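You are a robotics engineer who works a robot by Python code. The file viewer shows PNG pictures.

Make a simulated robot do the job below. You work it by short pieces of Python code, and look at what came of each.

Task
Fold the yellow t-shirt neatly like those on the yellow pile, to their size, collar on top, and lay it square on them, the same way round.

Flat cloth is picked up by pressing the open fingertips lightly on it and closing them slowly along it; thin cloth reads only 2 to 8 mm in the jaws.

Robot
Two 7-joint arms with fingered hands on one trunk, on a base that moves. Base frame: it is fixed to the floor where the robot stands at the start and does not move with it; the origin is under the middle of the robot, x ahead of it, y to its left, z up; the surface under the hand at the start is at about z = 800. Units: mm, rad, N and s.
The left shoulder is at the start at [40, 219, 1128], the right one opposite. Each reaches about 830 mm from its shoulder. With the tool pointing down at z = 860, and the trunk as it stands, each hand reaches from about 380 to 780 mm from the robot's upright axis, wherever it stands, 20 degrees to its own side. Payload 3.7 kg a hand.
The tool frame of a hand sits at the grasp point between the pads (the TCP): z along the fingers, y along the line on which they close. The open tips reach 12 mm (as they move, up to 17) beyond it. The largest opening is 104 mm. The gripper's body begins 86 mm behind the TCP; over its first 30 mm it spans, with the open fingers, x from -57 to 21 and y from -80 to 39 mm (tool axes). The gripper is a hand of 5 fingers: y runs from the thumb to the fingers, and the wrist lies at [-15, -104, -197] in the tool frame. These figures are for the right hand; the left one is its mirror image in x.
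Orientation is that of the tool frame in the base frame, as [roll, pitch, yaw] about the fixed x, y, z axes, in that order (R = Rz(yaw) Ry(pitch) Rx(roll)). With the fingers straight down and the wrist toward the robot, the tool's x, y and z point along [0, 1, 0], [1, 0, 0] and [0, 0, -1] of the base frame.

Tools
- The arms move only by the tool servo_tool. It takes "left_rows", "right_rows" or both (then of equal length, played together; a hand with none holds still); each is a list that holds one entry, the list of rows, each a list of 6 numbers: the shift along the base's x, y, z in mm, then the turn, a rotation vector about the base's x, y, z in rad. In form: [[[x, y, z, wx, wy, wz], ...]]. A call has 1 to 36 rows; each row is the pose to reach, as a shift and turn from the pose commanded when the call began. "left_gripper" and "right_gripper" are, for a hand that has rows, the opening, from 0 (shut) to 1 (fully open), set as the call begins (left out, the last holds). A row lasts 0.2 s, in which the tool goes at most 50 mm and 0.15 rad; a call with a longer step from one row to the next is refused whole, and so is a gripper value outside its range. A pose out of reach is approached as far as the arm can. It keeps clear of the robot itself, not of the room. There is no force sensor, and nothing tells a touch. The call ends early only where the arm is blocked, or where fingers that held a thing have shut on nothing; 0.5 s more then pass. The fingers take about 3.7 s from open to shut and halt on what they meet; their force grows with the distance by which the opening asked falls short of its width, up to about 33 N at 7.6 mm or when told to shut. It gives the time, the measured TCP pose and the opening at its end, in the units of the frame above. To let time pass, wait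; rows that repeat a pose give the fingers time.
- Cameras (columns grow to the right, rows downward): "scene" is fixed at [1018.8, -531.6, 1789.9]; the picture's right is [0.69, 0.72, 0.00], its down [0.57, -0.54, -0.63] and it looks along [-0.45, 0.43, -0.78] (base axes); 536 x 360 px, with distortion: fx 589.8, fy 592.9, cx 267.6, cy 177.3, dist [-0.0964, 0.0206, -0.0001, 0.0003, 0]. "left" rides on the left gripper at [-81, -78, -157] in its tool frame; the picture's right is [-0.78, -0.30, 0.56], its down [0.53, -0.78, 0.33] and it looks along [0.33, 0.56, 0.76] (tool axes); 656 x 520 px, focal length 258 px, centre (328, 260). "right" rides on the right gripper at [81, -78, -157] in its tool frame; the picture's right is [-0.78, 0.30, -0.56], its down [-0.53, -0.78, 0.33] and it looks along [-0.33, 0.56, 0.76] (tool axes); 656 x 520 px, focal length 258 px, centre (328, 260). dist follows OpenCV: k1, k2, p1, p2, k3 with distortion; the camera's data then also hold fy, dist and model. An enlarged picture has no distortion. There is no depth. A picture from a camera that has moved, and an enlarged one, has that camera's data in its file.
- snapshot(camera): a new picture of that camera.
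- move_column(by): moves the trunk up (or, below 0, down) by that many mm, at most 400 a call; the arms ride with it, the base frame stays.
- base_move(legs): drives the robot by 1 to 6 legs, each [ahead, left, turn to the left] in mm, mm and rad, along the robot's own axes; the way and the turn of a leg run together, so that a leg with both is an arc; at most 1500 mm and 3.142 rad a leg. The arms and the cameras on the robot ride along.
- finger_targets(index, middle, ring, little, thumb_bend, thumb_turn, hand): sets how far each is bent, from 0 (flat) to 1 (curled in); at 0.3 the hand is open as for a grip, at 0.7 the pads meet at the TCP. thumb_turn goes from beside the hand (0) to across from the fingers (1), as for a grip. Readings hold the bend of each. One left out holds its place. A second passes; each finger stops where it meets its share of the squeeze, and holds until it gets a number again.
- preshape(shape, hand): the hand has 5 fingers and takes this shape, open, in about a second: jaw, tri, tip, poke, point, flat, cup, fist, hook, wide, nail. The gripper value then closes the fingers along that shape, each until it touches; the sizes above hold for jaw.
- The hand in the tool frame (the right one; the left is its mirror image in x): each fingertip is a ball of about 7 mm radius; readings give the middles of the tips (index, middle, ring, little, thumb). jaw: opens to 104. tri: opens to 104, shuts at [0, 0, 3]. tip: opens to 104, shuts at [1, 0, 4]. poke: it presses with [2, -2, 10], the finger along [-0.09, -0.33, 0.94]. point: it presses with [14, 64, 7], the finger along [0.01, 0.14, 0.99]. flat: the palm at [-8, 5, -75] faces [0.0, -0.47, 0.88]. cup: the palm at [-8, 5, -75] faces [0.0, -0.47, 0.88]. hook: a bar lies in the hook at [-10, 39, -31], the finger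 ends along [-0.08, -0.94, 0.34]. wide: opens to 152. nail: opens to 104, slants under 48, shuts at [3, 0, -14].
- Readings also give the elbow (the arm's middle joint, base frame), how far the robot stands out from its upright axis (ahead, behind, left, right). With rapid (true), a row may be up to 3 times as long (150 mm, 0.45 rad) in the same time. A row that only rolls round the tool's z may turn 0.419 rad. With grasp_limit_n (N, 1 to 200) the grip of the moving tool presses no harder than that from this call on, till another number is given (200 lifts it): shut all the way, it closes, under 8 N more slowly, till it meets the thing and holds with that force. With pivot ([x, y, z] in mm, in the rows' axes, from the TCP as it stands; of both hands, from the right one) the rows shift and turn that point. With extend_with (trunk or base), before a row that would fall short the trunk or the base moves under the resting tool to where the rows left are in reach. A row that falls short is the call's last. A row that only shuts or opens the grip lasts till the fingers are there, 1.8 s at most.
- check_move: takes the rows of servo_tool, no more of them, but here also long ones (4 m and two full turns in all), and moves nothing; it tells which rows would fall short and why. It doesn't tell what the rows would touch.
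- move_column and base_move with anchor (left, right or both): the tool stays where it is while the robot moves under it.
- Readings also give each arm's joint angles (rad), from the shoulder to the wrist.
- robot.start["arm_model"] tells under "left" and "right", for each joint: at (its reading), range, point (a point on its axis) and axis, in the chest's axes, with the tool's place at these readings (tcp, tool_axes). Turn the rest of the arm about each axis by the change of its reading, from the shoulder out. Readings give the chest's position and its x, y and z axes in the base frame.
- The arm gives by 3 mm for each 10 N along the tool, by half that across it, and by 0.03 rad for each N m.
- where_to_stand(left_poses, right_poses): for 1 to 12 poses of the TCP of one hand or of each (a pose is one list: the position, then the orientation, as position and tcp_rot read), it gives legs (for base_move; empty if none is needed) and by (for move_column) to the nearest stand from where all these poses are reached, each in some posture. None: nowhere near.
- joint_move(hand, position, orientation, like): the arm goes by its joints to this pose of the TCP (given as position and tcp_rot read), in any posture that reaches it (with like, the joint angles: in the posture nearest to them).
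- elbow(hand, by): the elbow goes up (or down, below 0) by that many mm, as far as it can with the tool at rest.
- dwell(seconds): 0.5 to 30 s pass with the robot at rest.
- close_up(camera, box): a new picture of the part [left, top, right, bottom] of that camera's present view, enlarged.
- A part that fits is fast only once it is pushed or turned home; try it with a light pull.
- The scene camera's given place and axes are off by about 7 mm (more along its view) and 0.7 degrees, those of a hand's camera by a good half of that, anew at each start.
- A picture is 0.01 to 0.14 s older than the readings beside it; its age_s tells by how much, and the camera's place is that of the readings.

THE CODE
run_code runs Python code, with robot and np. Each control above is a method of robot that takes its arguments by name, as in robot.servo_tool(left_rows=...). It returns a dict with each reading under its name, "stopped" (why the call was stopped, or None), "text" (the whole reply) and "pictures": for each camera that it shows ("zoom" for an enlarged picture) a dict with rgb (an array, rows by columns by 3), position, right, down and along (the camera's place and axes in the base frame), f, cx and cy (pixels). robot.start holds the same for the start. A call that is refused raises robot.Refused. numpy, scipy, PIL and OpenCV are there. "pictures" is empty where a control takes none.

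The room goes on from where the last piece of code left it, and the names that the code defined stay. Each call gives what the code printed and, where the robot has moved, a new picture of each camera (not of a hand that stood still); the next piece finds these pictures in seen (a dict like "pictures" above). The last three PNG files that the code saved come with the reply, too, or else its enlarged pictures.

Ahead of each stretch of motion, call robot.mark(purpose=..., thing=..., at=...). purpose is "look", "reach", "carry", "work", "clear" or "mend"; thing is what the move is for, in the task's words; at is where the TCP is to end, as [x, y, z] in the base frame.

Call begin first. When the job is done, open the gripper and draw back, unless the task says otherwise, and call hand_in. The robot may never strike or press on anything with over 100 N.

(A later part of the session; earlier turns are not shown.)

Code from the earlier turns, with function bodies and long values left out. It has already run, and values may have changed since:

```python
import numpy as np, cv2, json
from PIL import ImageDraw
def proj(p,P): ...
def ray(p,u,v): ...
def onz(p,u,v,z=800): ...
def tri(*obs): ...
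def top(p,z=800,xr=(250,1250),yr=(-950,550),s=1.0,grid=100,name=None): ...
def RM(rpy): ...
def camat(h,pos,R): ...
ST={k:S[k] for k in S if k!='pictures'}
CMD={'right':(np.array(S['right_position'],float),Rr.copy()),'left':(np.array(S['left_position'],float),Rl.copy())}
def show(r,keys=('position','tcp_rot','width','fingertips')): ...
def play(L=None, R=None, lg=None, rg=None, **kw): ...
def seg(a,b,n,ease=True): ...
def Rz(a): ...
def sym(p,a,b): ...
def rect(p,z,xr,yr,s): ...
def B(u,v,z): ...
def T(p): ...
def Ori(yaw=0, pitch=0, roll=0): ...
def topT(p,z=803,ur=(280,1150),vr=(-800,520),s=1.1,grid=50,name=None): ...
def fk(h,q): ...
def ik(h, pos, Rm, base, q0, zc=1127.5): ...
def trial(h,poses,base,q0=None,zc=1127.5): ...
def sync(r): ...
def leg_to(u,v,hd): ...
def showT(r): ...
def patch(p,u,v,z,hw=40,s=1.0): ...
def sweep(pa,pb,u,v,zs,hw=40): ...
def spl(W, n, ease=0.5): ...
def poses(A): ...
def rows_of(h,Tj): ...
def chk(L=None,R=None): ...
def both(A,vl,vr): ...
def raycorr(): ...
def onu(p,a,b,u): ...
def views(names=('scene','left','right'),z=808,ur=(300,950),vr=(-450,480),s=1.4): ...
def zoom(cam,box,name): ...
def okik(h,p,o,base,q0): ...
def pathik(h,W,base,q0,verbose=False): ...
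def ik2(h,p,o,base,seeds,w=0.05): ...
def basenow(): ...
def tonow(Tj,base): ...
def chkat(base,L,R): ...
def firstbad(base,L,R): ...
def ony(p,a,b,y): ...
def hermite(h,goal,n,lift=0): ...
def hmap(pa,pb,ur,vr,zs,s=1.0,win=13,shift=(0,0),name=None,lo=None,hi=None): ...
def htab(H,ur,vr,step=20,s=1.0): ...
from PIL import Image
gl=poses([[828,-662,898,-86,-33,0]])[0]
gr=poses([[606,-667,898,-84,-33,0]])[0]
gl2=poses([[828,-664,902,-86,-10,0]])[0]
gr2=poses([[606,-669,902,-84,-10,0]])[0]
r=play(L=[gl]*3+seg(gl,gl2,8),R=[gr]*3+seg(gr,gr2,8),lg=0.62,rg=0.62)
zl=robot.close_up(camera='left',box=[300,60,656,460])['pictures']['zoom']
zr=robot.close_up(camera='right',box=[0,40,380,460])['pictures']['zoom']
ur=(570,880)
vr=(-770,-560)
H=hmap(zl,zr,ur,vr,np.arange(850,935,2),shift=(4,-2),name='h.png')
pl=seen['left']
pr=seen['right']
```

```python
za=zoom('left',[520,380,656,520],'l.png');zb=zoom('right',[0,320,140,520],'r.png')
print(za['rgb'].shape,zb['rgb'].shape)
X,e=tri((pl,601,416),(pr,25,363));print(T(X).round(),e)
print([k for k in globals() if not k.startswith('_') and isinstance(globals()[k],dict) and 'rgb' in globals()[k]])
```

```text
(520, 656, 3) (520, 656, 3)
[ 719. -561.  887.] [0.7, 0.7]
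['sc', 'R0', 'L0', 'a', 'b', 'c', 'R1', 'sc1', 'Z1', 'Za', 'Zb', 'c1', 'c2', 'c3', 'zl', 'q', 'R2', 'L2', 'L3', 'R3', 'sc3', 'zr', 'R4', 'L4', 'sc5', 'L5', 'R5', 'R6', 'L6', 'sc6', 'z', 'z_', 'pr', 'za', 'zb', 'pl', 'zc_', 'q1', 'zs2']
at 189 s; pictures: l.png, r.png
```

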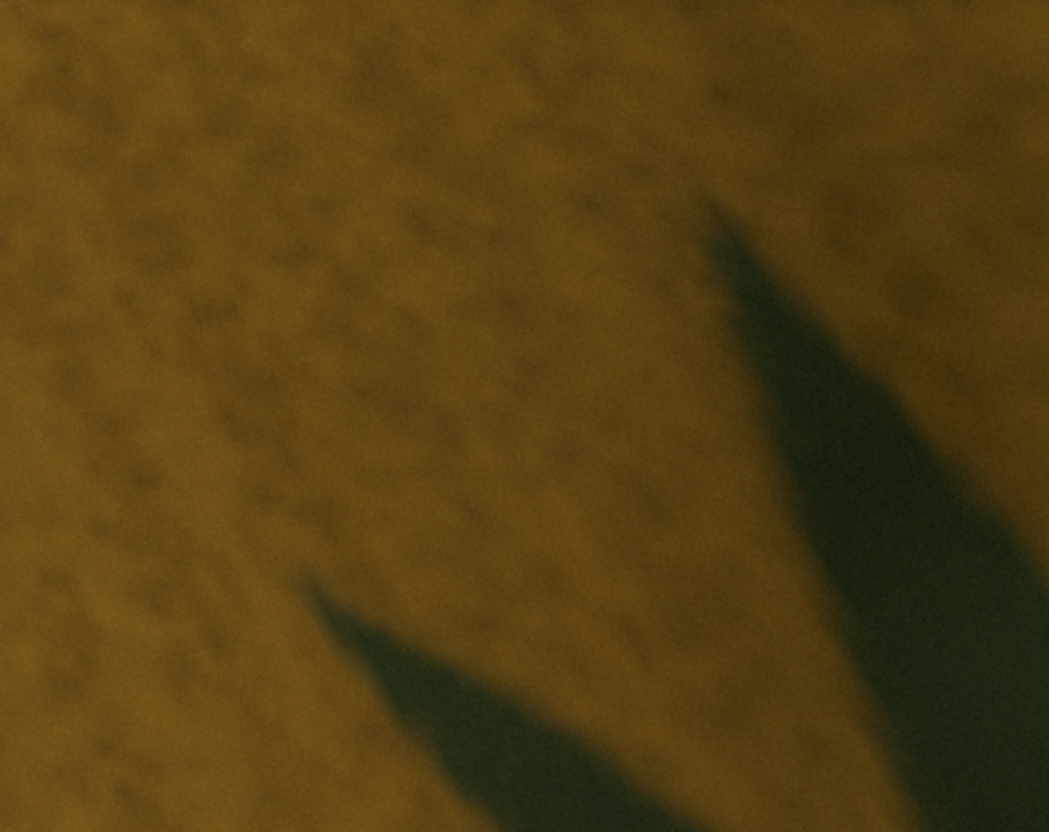

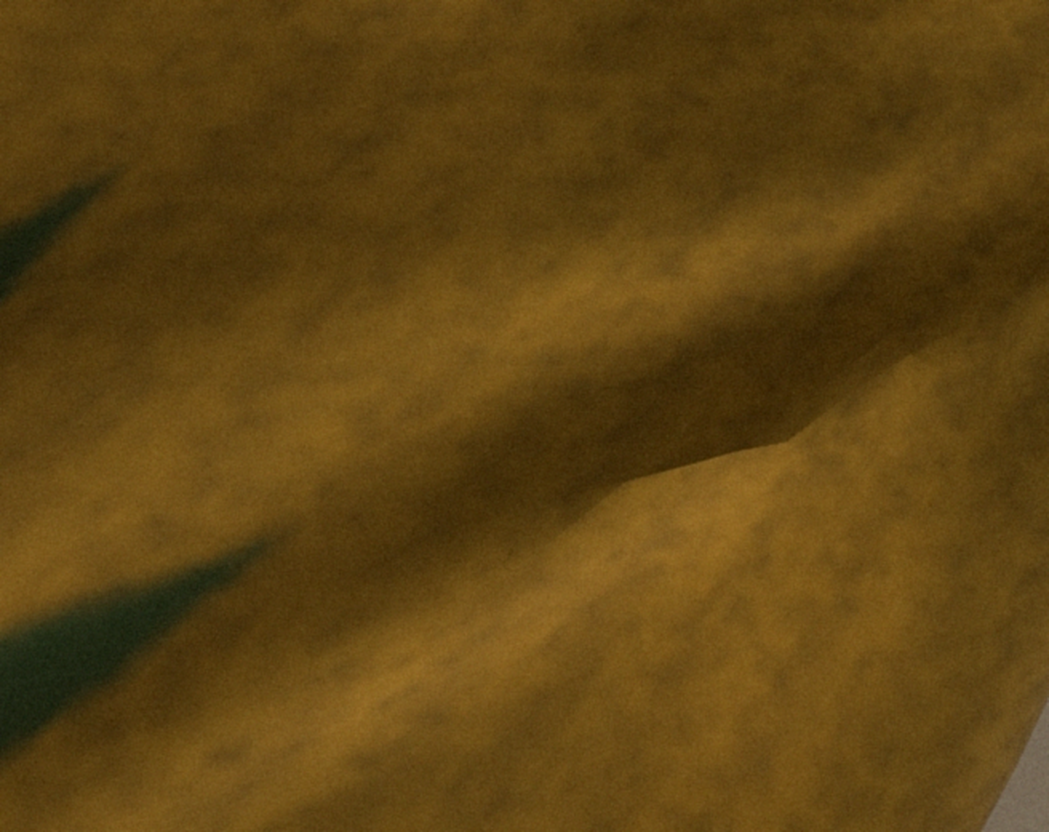

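```python
def thumbposes(h,W,n,ease=0.5):
    tc=np.array(ST[h+'_fingertips'][4]);out=[]
    for a in spl(W,n,ease):
        M=Ori(*a[3:6]);out.append((B(*a[:3])-M@tc,M))
    return out
def thumbnow(h):
    p,M=CMD[h];return T(p+M@np.array(ST[h+'_fingertips'][4]))
tl,tr_=thumbnow('left'),thumbnow('right');print(tl,tr_,np.linalg.norm(pl['position']-pr['position']),T(pl['position']),T(pr['position']))
L=thumbposes('left',[[*tl,-86,-10,0],[826,-630,891,-86,4,0],[828,-646,885,-86,9,0],[830,-668,884,-86,10,0]],9)
R=thumbposes('right',[[*tr_,-84,-10,0],[603,-635,889,-84,4,0],[604,-651,882,-84,9,0],[605,-673,881,-84,10,0]],9)
if chk(L,R):
    robot.mark(purpose='work',thing='yellow t-shirt',at=L[-1][0].tolist())
    r=play(L=L,R=R);showT(r)
    a=zoom('left',[230,130,656,520],'l.png');b=zoom('right',[0,130,426,520],'r.png')
```

```text
[ 824.47546611 -623.63172798  906.60546145] [ 602.22346779 -628.28531006  905.65538333] 64.83602393731428 [ 743.70821327 -620.91378912 1071.2       ] [ 679.64053448 -611.00255637 1070.3       ]
every row is in reach
left fingertips at the last pose, as now bent (base frame): [[685.0, -883.0, 896.0], [702.0, -885.0, 896.0], [718.0, -886.0, 899.0], [733.0, -888.0, 913.0], [699.0, -805.0, 883.0]]
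right fingertips at the last pose, as now bent (base frame): [[475.0, -849.0, 894.0], [458.0, -849.0, 894.0], [442.0, -847.0, 898.0], [427.0, -846.0, 910.0], [475.0, -770.0, 881.0]]
t 191.6 stopped None base [ 218.8 -534.7] -28.6
left [ 833.6 -708.   893.2] cmd [ 833.5 -707.5  893.5] w 61.7 tips [[-6.2, 38.6, 4.0], [11.1, 39.1, 4.2], [27.0, 38.4, 1.5], [43.4, 41.8, -11.6], [0.2, -39.1, 2.9]]
right [ 608.6 -712.2  891.3] cmd [ 608.6 -712.5  891.5] w 62.6 tips [[6.2, 39.0, 4.2], [-10.6, 39.7, 4.2], [-26.7, 40.4, 0.1], [-42.6, 43.1, -11.9], [0.5, -39.6, 2.6]]
at 192 s; pictures: scene, right, left, l.png, r.png
```

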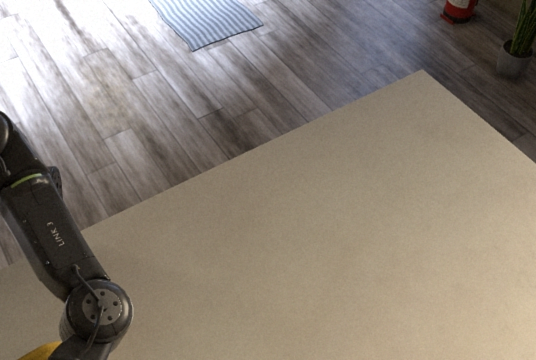

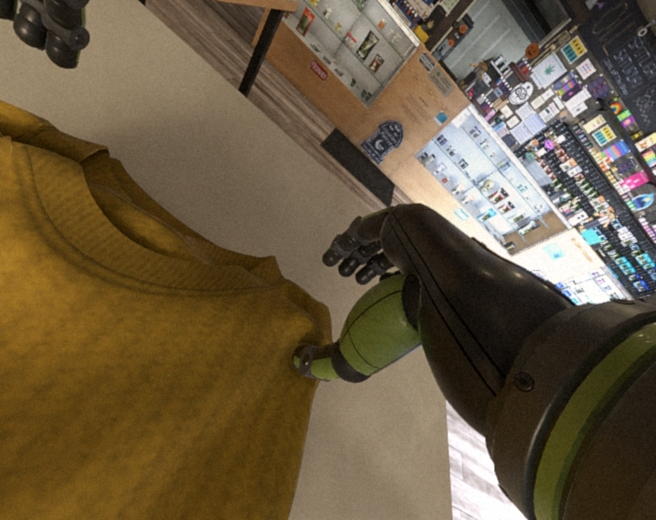

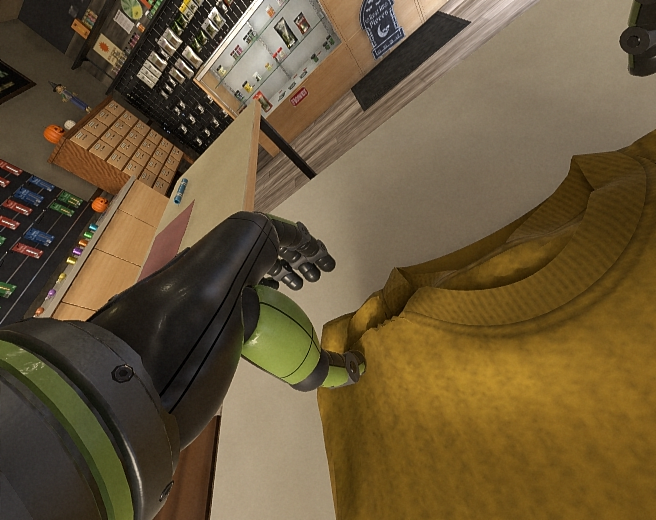

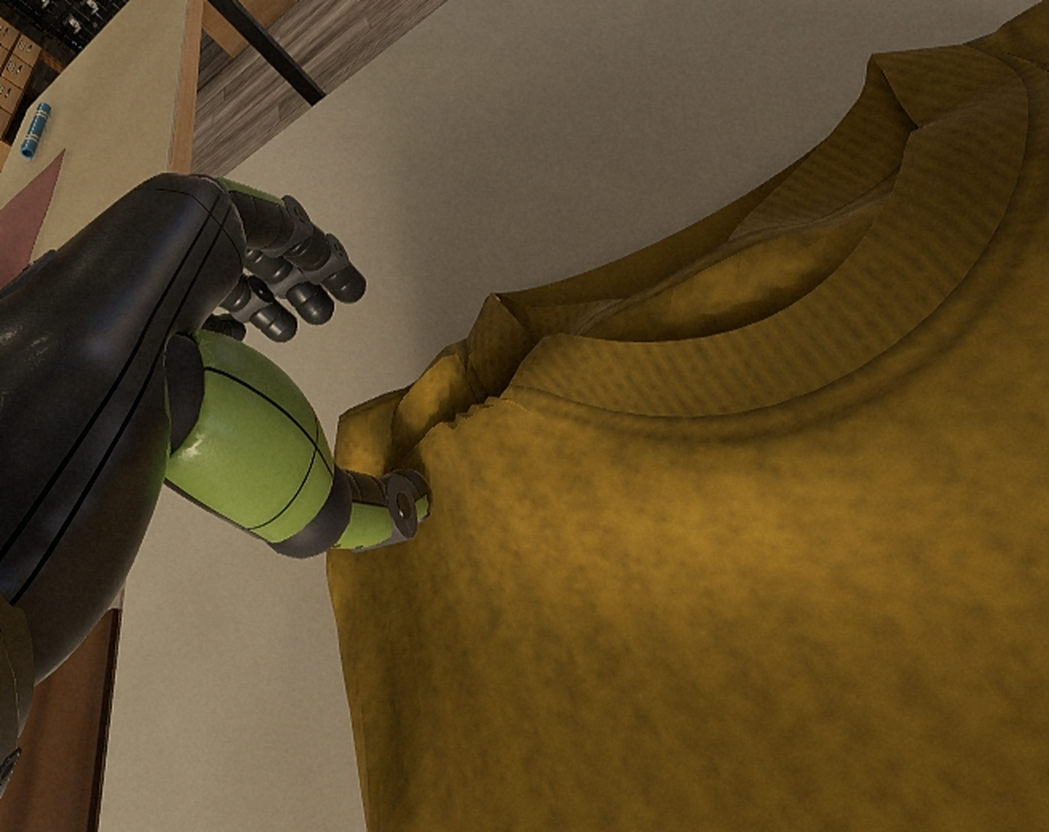

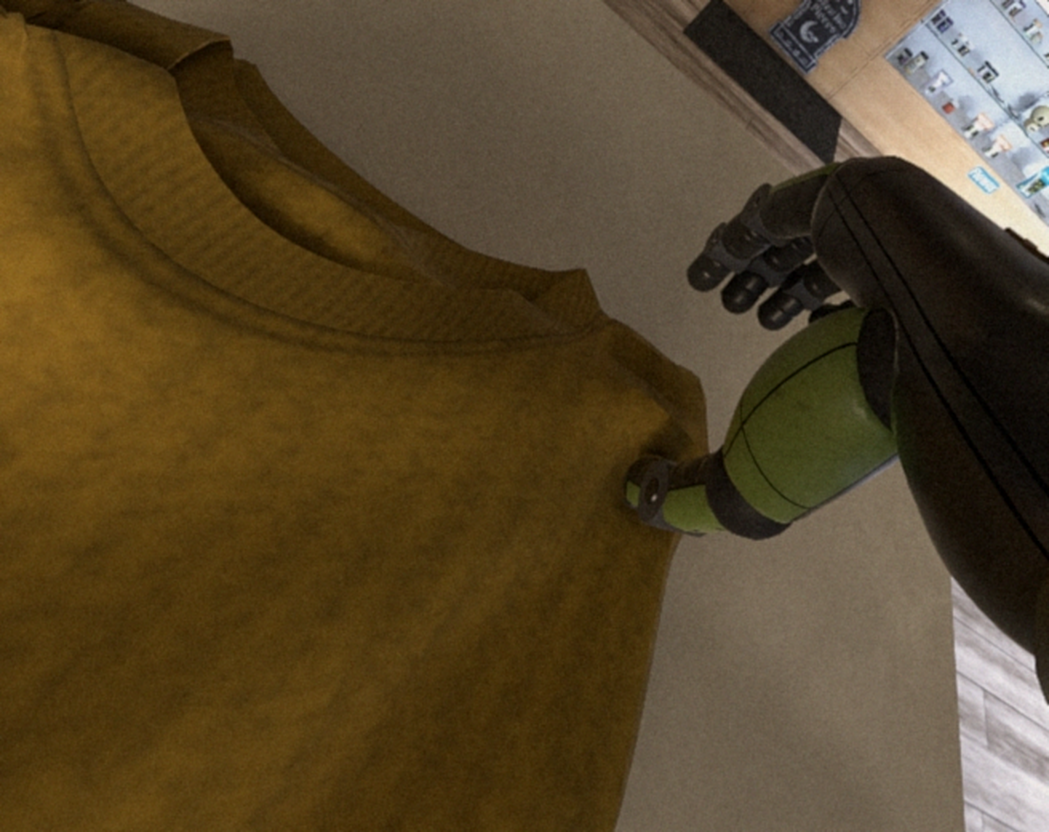

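```python
pl=seen['left'];pr=seen['right']
zl=robot.close_up(camera='left',box=[300,120,656,520])['pictures']['zoom'];zr=robot.close_up(camera='right',box=[0,80,360,500])['pictures']['zoom']
ur=(570,880);vr=(-780,-570)
H=hmap(zl,zr,ur,vr,np.arange(850,935,2),shift=(4,-2));htab(H,ur,vr,step=14)
A=topT(zl,z=890,ur=ur,vr=vr,s=2.5);Bi=topT(zr,z=890,ur=ur,vr=vr,s=2.5)
Image.fromarray(np.hstack([np.array(A),np.array(Bi)])).save('a.png')
for nm,l,rr in (('far collar tip',(396,268),(106,149)),('near collar tip',(573,155),(274,256))):
    X,e=tri((pl,*l),(pr,*rr));print(nm,T(X).round(),e)
a=zoom('left',[300,240,460,400],'l.png');b=zoom('right',[200,230,360,390],'r.png')
```

```text
-577 -591 -605 -619 -633 -647 -661 -675 -689 -703 -717 -731 -745 -759 -773
 873    .    .    .    .    .    .    .    .    .    .    .    .    .    .    .
 859    .    .    .    .    .    .    .    .    .    .    .    .    .    .    .
 845    .    .    .    .    .    .    .    .    .    .    .    .    .    .    .
 831    .    .    .    .    .    .    .    .    .    .    .  860    .  862  862
 817    .    .    .    .    .    .    .    .    .    .  880    .    .  868  864
 803    .    .    .    .    .    .    .    .    .    .    .  860  856    .    .
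 789    .    .    .    .    .    .    .    .  882  876    .    .    .    .    .
 775    .    .    .    .    .    .    .  888  882  876  874    .    .    .  912
 761    .    .    .    .    .    .    .  892  890  882  888  876  856    .  926
 747    .    .    .    .    .  906  884  896  892  908  896  872  850    .    .
 733    .    .    .    .    .  882  882  896  882  868  852    .  850    .    .
 719    .    .    .    .    .  882  882  876  876  862  852    .  850    .    .
 705    .    .    .    .    .    .  882  880  880    .    .    .  850    .    .
 691    .    .    .    .    .    .    .  884  880    .    .    .  850    .    .
 677    .    .    .    .    .    .    .  928  924  878    .  850  858    .    .
 663    .    .    .    .    .    .    .    .  922    .  868  862  862  860    .
 649    .    .    .    .    .    .    .    .    .    .    .  866  864  860    .
 635    .    .    .    .    .    .    .    .    .    .    .    .  861    .    .
 621    .    .    .    .    .    .    .    .    .    .    .    .    .    .    .
 607    .    .    .    .    .    .    .    .    .    .    .    .    .    .    .
 593    .    .    .    .    .    .    .    .    .    .    .    .    .    .    .
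 579    .    .    .    .    .    .    .    .    .    .    .    .    .    .    .
far collar tip [ 781. -723.  877.] [1.3, 1.3]
near collar tip [ 658. -737.  875.] [0.7, 0.7]
at 192 s; pictures: a.png, l.png, r.png
```

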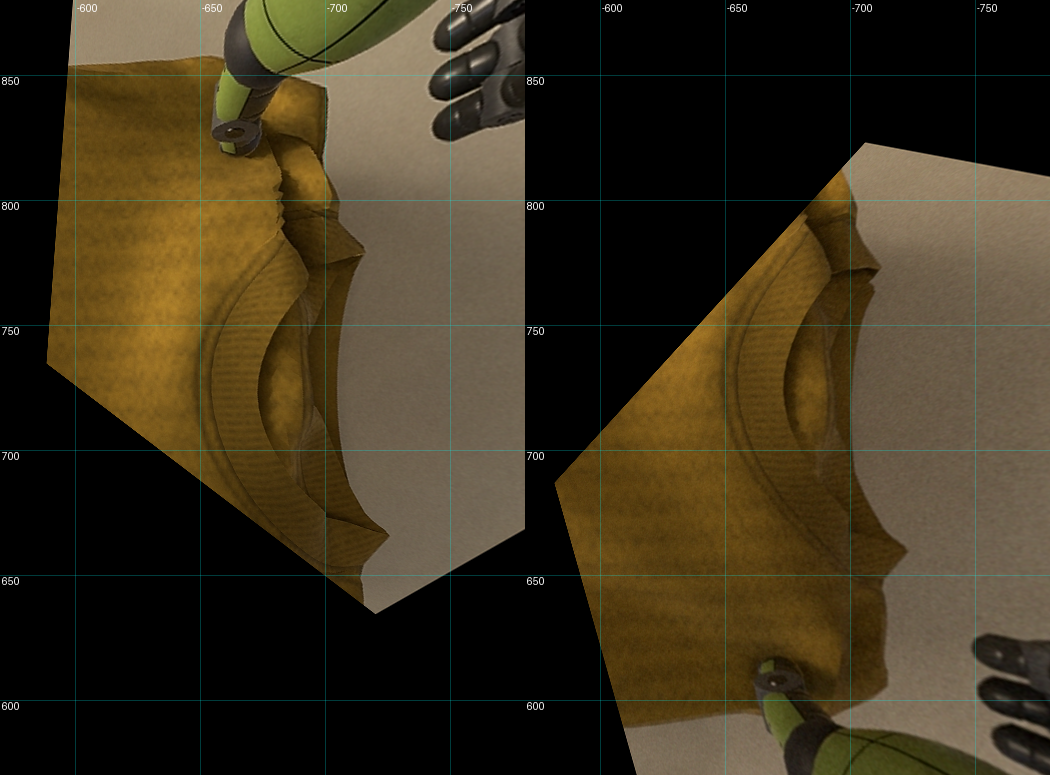

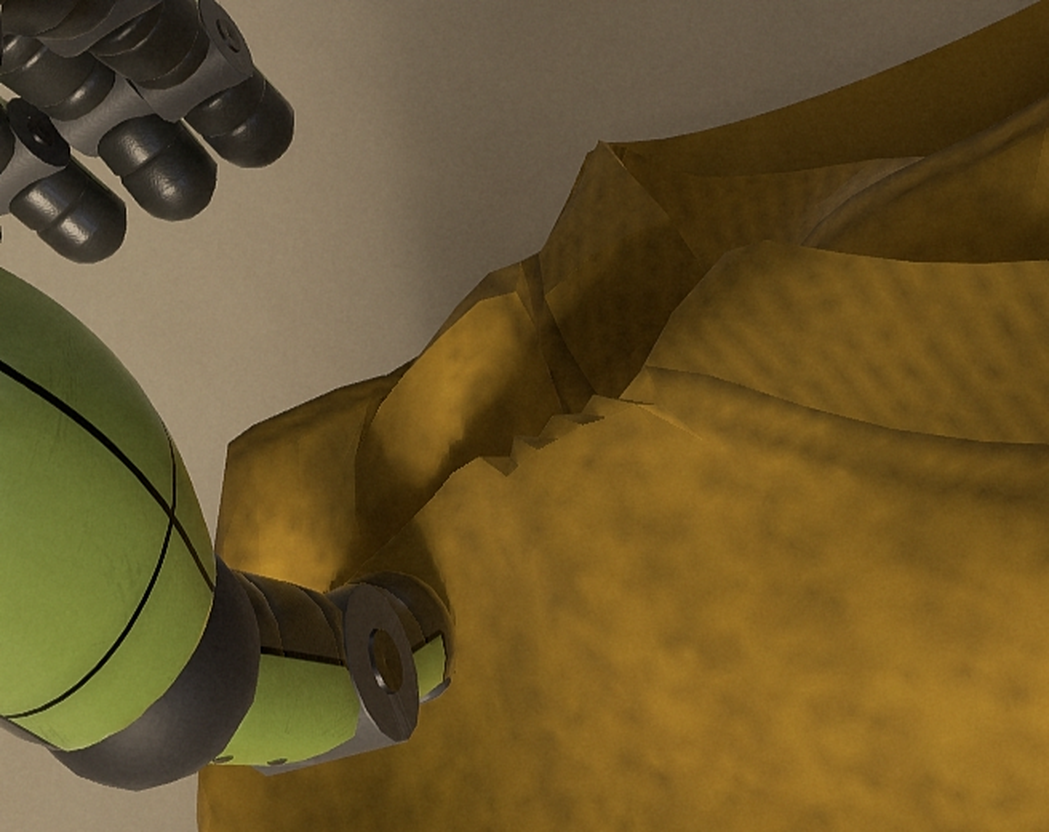

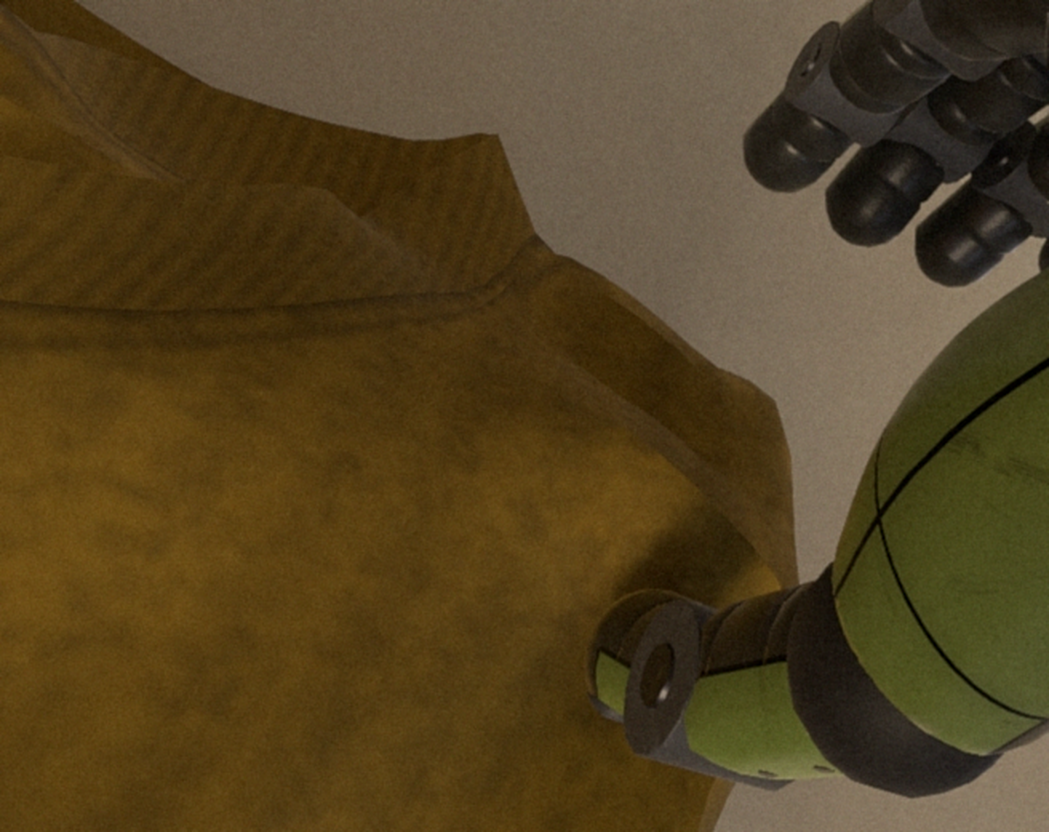

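```python
ims=[]
for k in ['R0','R1','R2','R3','R4','R5','R6','L4','L5','L6','q','q1','c1','c2','c3','zc_']:
    try:
        I=topT(globals()[k],z=850,ur=(560,890),vr=(-780,-370),s=0.7);ImageDraw.Draw(I).text((100,100),k,fill=(255,0,0));ims.append(np.array(I))
    except Exception as e: print(k,e)
Image.fromarray(np.vstack([np.hstack(ims[i:i+4]) for i in range(0,16,4)])).save('a.png')
```

```text
at 192 s; pictures: a.png
```

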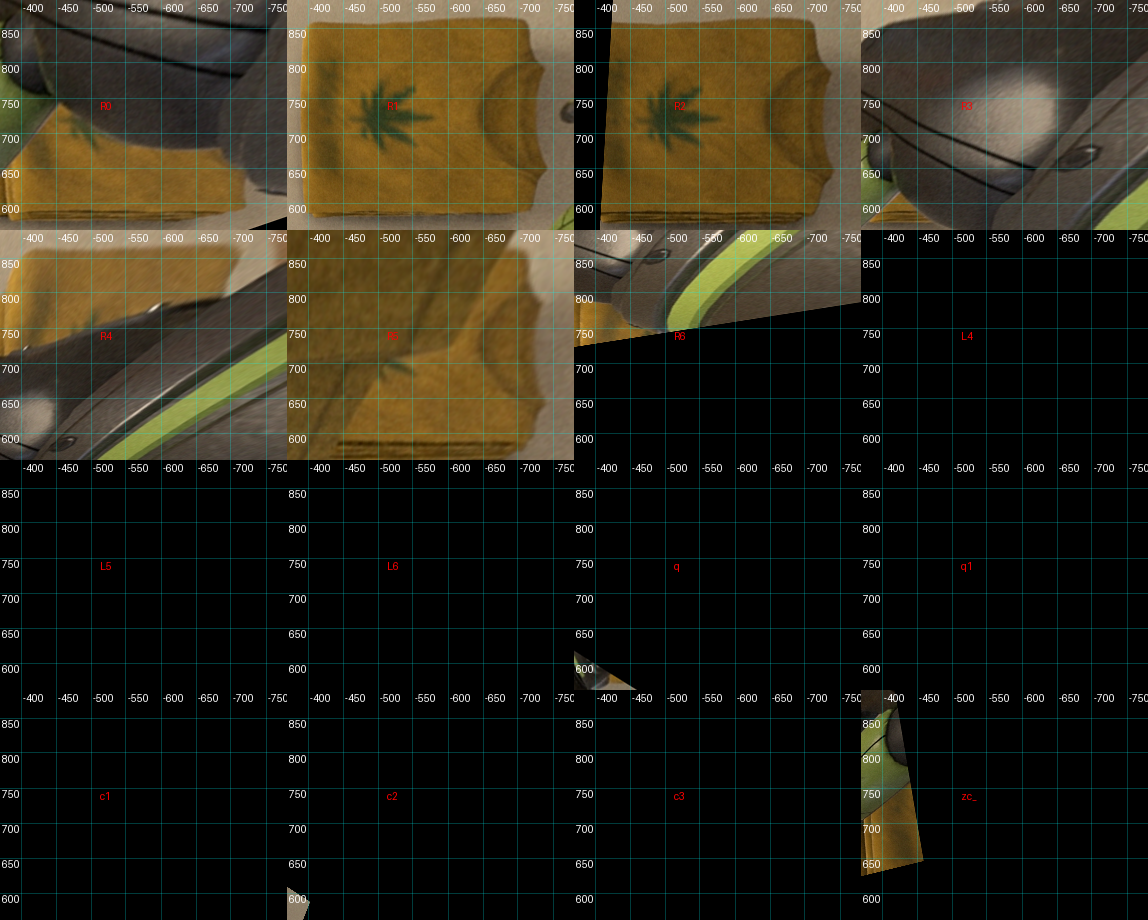

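```python
tl,tr_=thumbnow('left'),thumbnow('right');print(tl,tr_)
L1=thumbposes('left',[[*tl,-86,10,0],[829.5,-672,896,-86,10,0],[828.5,-684,900,-86,10,0],[828,-694,892,-86,10,0],[828,-697,880,-86,10,0]],6,0.3)
R1_=thumbposes('right',[[*tr_,-84,10,0],[606,-678,893,-84,10,0],[608,-691,897,-84,10,0],[610,-703,889,-84,10,0],[610,-706,876,-84,10,0]],6,0.3)
L2_=thumbposes('left',[[828,-697,880,-86,10,0],[834,-718,877,-86,10,0]],5)
R2_=thumbposes('right',[[610,-706,876,-84,10,0],[608,-716,874,-84,10,0]],5)
L=L1+L2_;R=R1_+R2_
if chk(L,R):
    robot.mark(purpose='work',thing='yellow t-shirt',at=L[-1][0].tolist())
    r=play(L=L,R=R);showT(r)
    a=zoom('left',[230,130,656,520],'l.png');b=zoom('right',[0,130,426,520],'r.png')
```

```text
[ 831.01256762 -669.57836334  883.88391398] [ 605.11748651 -674.11780951  882.11206961]
every row is in reach
left fingertips at the last pose, as now bent (base frame): [[679.0, -931.0, 889.0], [696.0, -933.0, 889.0], [712.0, -934.0, 892.0], [728.0, -937.0, 906.0], [694.0, -854.0, 877.0]]
right fingertips at the last pose, as now bent (base frame): [[471.0, -891.0, 886.0], [454.0, -890.0, 886.0], [438.0, -889.0, 890.0], [423.0, -887.0, 902.0], [470.0, -813.0, 873.0]]
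t 194.6 stopped None base [ 218.8 -534.7] -28.6
left [ 836.6 -757.4  886. ] cmd [ 836.5 -755.9  886.6] w 62.3 tips [[-6.2, 38.6, 4.0], [11.1, 39.1, 4.2], [27.0, 38.4, 1.5], [43.4, 41.8, -11.6], [-1.0, -40.2, 2.8]]
right [ 611.3 -754.3  883.2] cmd [ 611.5 -754.4  883.4] w 65.7 tips [[6.2, 39.0, 4.2], [-10.6, 39.7, 4.2], [-26.7, 40.4, 0.1], [-42.6, 43.1, -11.9], [0.5, -39.6, 2.6]]
at 196 s; pictures: scene, right, left, l.png, r.png
```

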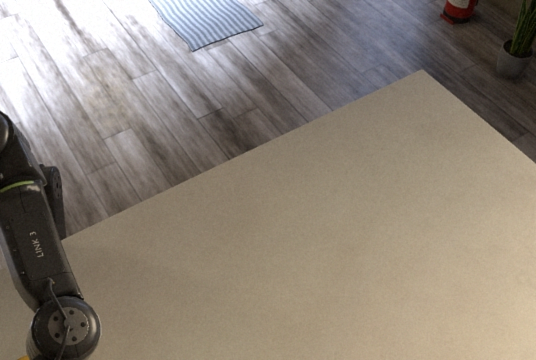

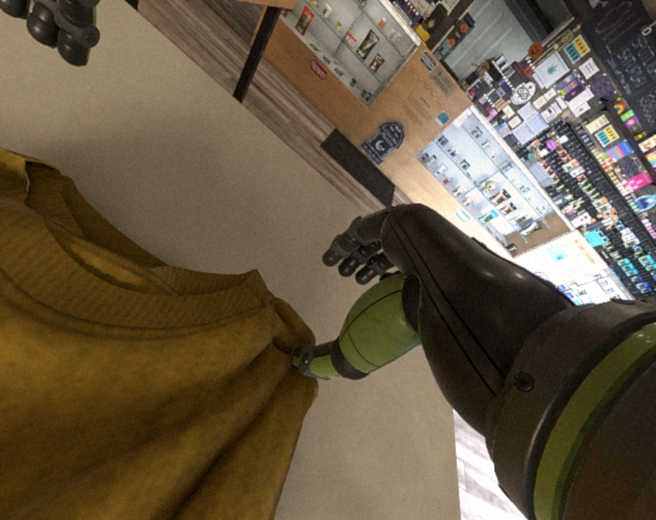

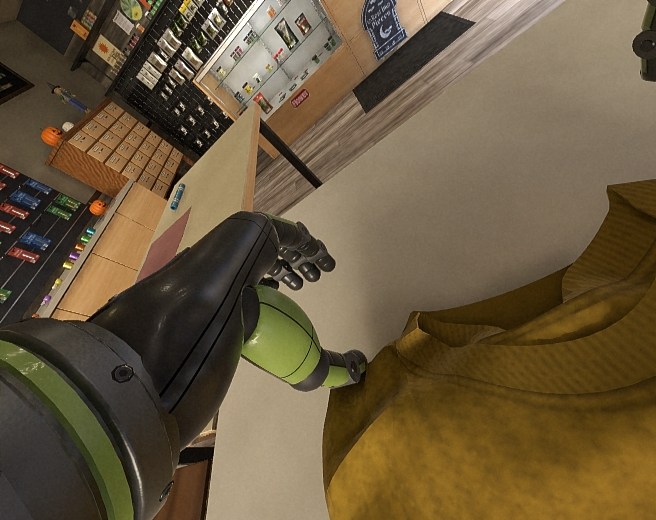

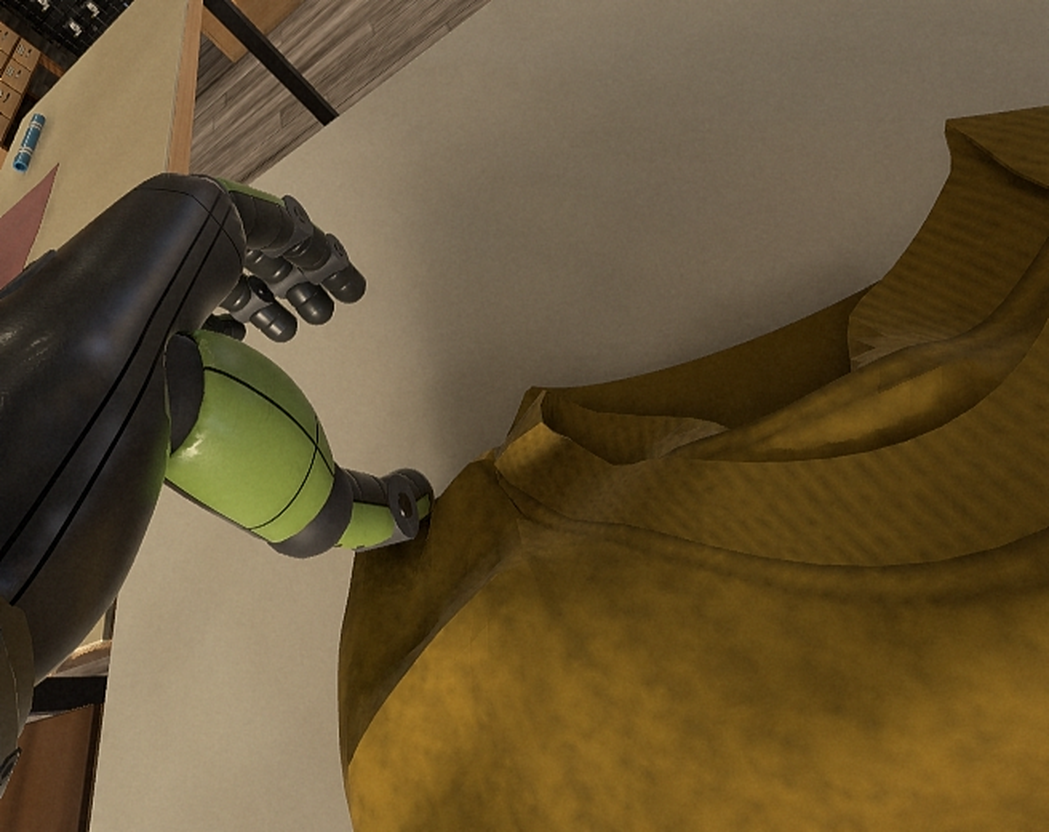

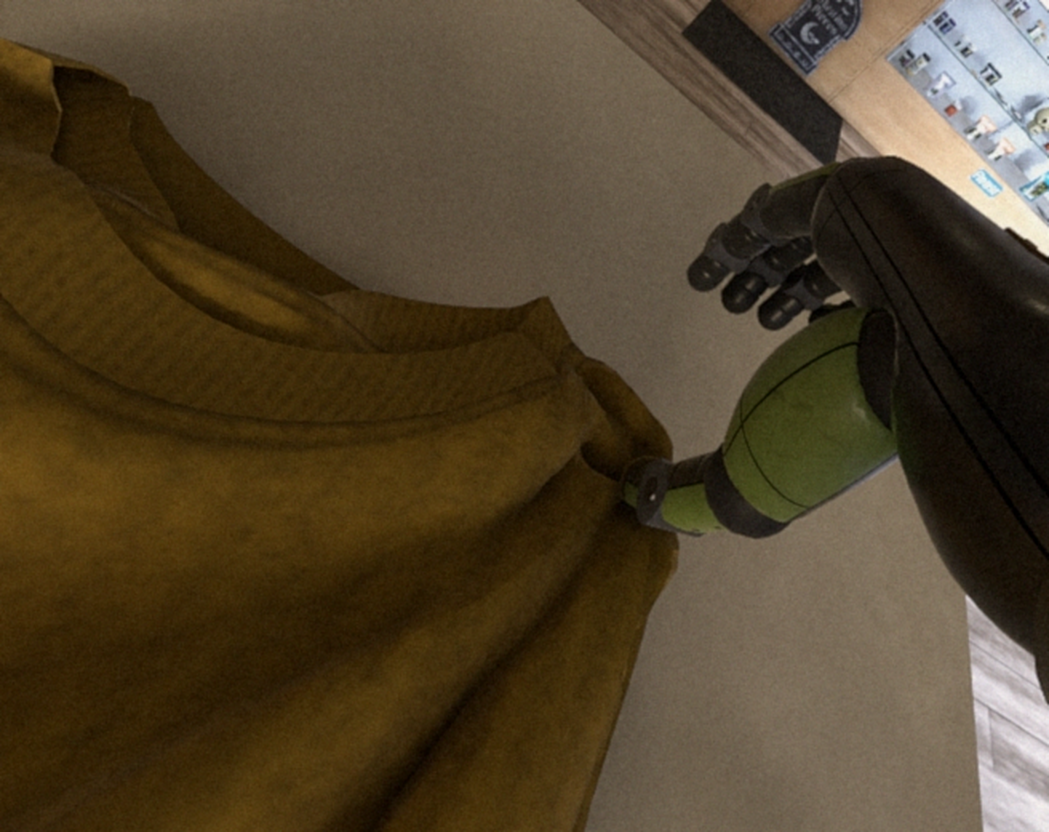

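```python
pl=seen['left'];pr=seen['right']
zl=robot.close_up(camera='left',box=[300,120,656,520])['pictures']['zoom'];zr=robot.close_up(camera='right',box=[0,80,360,500])['pictures']['zoom']
ur=(570,880);vr=(-800,-590)
H=hmap(zl,zr,ur,vr,np.arange(850,935,2),shift=(4,-2));htab(H,ur,vr,step=14)
A=topT(zl,z=880,ur=ur,vr=vr,s=2.5);Bi=topT(zr,z=880,ur=ur,vr=vr,s=2.5)
Image.fromarray(np.hstack([np.array(A),np.array(Bi)])).save('a.png')
print(T(pl['position']),T(pr['position']))
for nm,l,rr in (('far collar tip',(420,312),(26,160)),('near collar tip',(608,185),(257,269)),('pile far',(414,311),(68,177))):
    X,e=tri((pl,*l),(pr,*rr));print(nm,T(X).round(),e)
a=zoom('left',[300,280,460,440],'l.png');b=zoom('right',[200,250,360,410],'r.png')
```

```text
-597 -611 -625 -639 -653 -667 -681 -695 -709 -723 -737 -751 -765 -779 -793
 873    .    .    .    .    .    .    .    .    .    .    .    .    .    .    .
 859    .    .    .    .    .    .    .    .    .    .    .    .    .    .    .
 845    .    .    .    .    .    .    .    .    .    .    .    .    .    .    .
 831    .    .    .    .    .    .    .    .    .    .    .    .    .  866    .
 817    .    .    .    .    .    .    .    .    .    .    .  884    .    .  876
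 803    .    .    .    .    .    .    .    .    .    .  850    .    .    .    .
 789    .    .    .    .    .    .    .    .    .    .    .    .    .    .    .
 775    .    .    .    .    .    .    .    .    .  870    .  852    .    .    .
 761    .    .    .    .    .    .    .    .  934  868  876  850    .    .    .
 747    .    .    .    .    .    .  882  874  868  900  886  850    .    .    .
 733    .    .    .    .    .    .    .  874  872  906  870  850    .    .    .
 719    .    .    .    .    .    .    .  878  872    .  864  850    .    .    .
 705    .    .    .    .    .    .    .    .    .    .  850  850    .    .    .
 691    .    .    .    .    .    .    .    .  904  897  858  858    .    .    .
 677    .    .    .    .    .    .    .    .    .  894  894  860  862    .    .
 663    .    .    .    .    .    .    .    .    .    .    .  862  862  858    .
 649    .    .    .    .    .    .    .    .    .    .    .    .    .    .    .
 635    .    .    .    .    .    .    .    .    .    .    .    .    .    .    .
 621    .    .    .    .    .    .    .    .    .    .    .    .    .    .    .
 607    .    .    .    .    .    .    .    .    .    .    .    .    .    .    .
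 593    .    .    .    .    .    .    .    .    .    .    .    .    .    .    .
 579    .    .    .    .    .    .    .    .    .    .    .    .    .    .    .
[ 748.22690892 -659.01577581 1029.2       ] [ 679.65612888 -641.58310177 1024.3       ]
far collar tip [ 776. -718.  893.] [4.3, 4.3]
near collar tip [ 666. -754.  873.] [0.5, 0.5]
pile far [ 789. -744.  851.] [1.3, 1.3]
at 198 s; pictures: a.png, l.png, r.png
```

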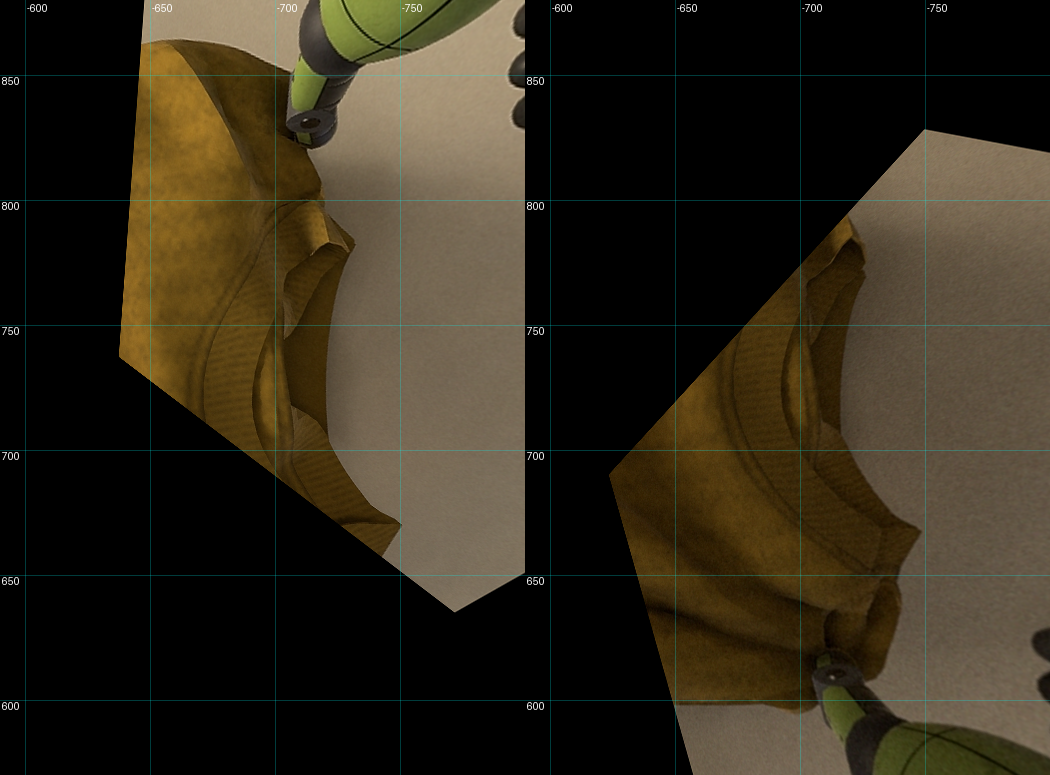

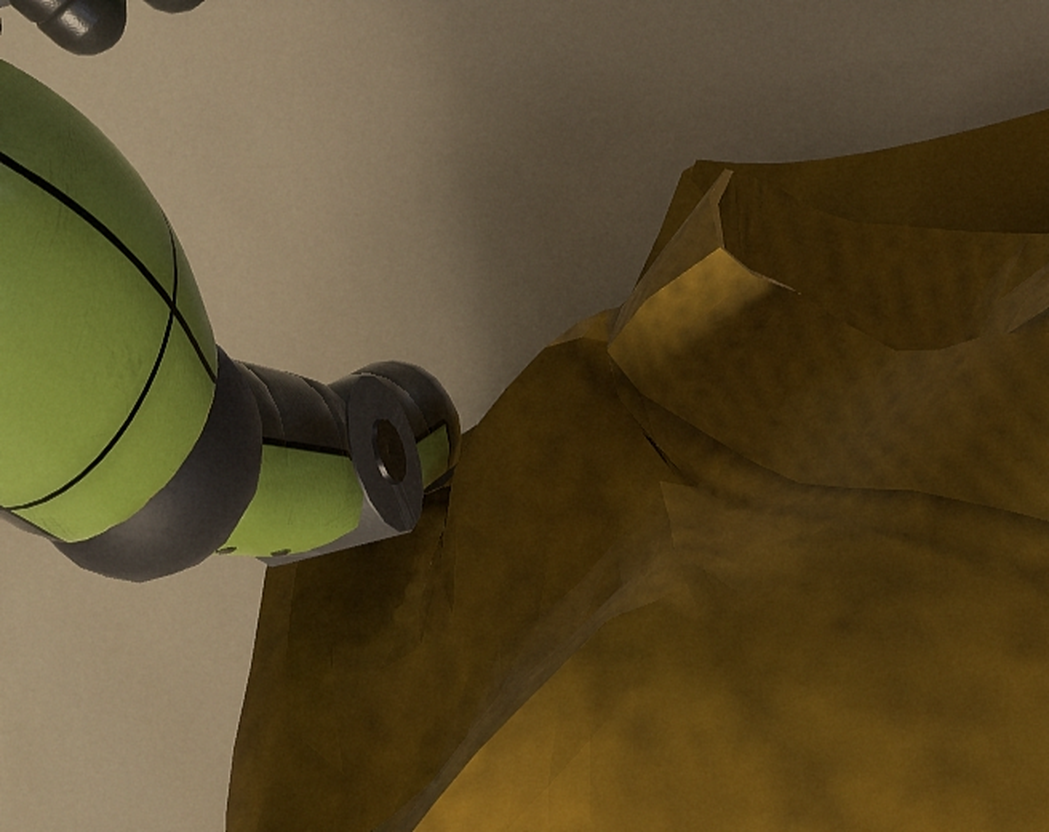

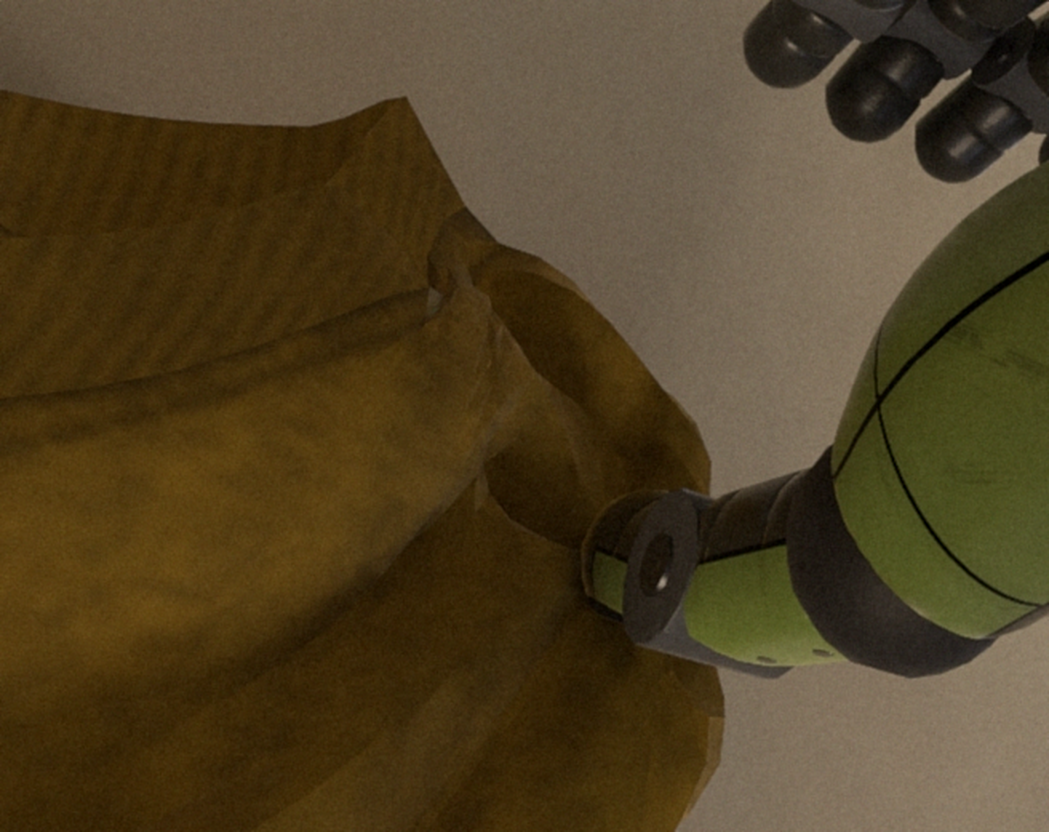

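```python
tl,tr_=thumbnow('left'),thumbnow('right');print(tl,tr_)
L=thumbposes('left',[[*tl,-86,10,0],[835,-720,890,-86,8,0],[835,-720,912,-86,2,0]],9)
R=thumbposes('right',[[*tr_,-84,10,0],[605,-704,878,-84,10,0],[602,-694,884,-84,9,0],[601,-689,895,-84,6,0],[601,-688,912,-84,2,0]],9)
if chk(L,R):
    robot.mark(purpose='mend',thing='yellow t-shirt',at=R[-1][0].tolist())
    r=play(L=L,R=R);showT(r)
    a=zoom('left',[230,130,656,520],'l.png');b=zoom('right',[0,130,426,520],'r.png')
```

```text
[ 832.72614544 -716.98573556  876.90746778] [ 608. -716.  874.]
every row is in reach
left fingertips at the last pose, as now bent (base frame): [[681.0, -935.0, 913.0], [698.0, -937.0, 913.0], [714.0, -939.0, 916.0], [729.0, -943.0, 930.0], [695.0, -858.0, 912.0]]
right fingertips at the last pose, as now bent (base frame): [[469.0, -863.0, 913.0], [452.0, -863.0, 913.0], [436.0, -861.0, 917.0], [421.0, -862.0, 929.0], [468.0, -784.0, 911.0]]
t 199.8 stopped None base [ 218.8 -534.7] -28.6
left [ 839.5 -761.2  916.2] cmd [ 838.8 -759.9  916.2] w 62.3 tips [[-6.2, 38.6, 4.0], [11.1, 39.1, 4.2], [27.0, 38.4, 1.5], [43.4, 41.8, -11.6], [-1.0, -40.2, 2.8]]
right [ 604.8 -727.8  915.5] cmd [ 604.6 -727.3  916. ] w 62.6 tips [[6.2, 39.0, 4.2], [-10.6, 39.7, 4.2], [-26.7, 40.4, 0.1], [-42.6, 43.1, -11.9], [0.6, -40.3, 2.4]]
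at 200 s; pictures: scene, right, left, l.png, r.png
```

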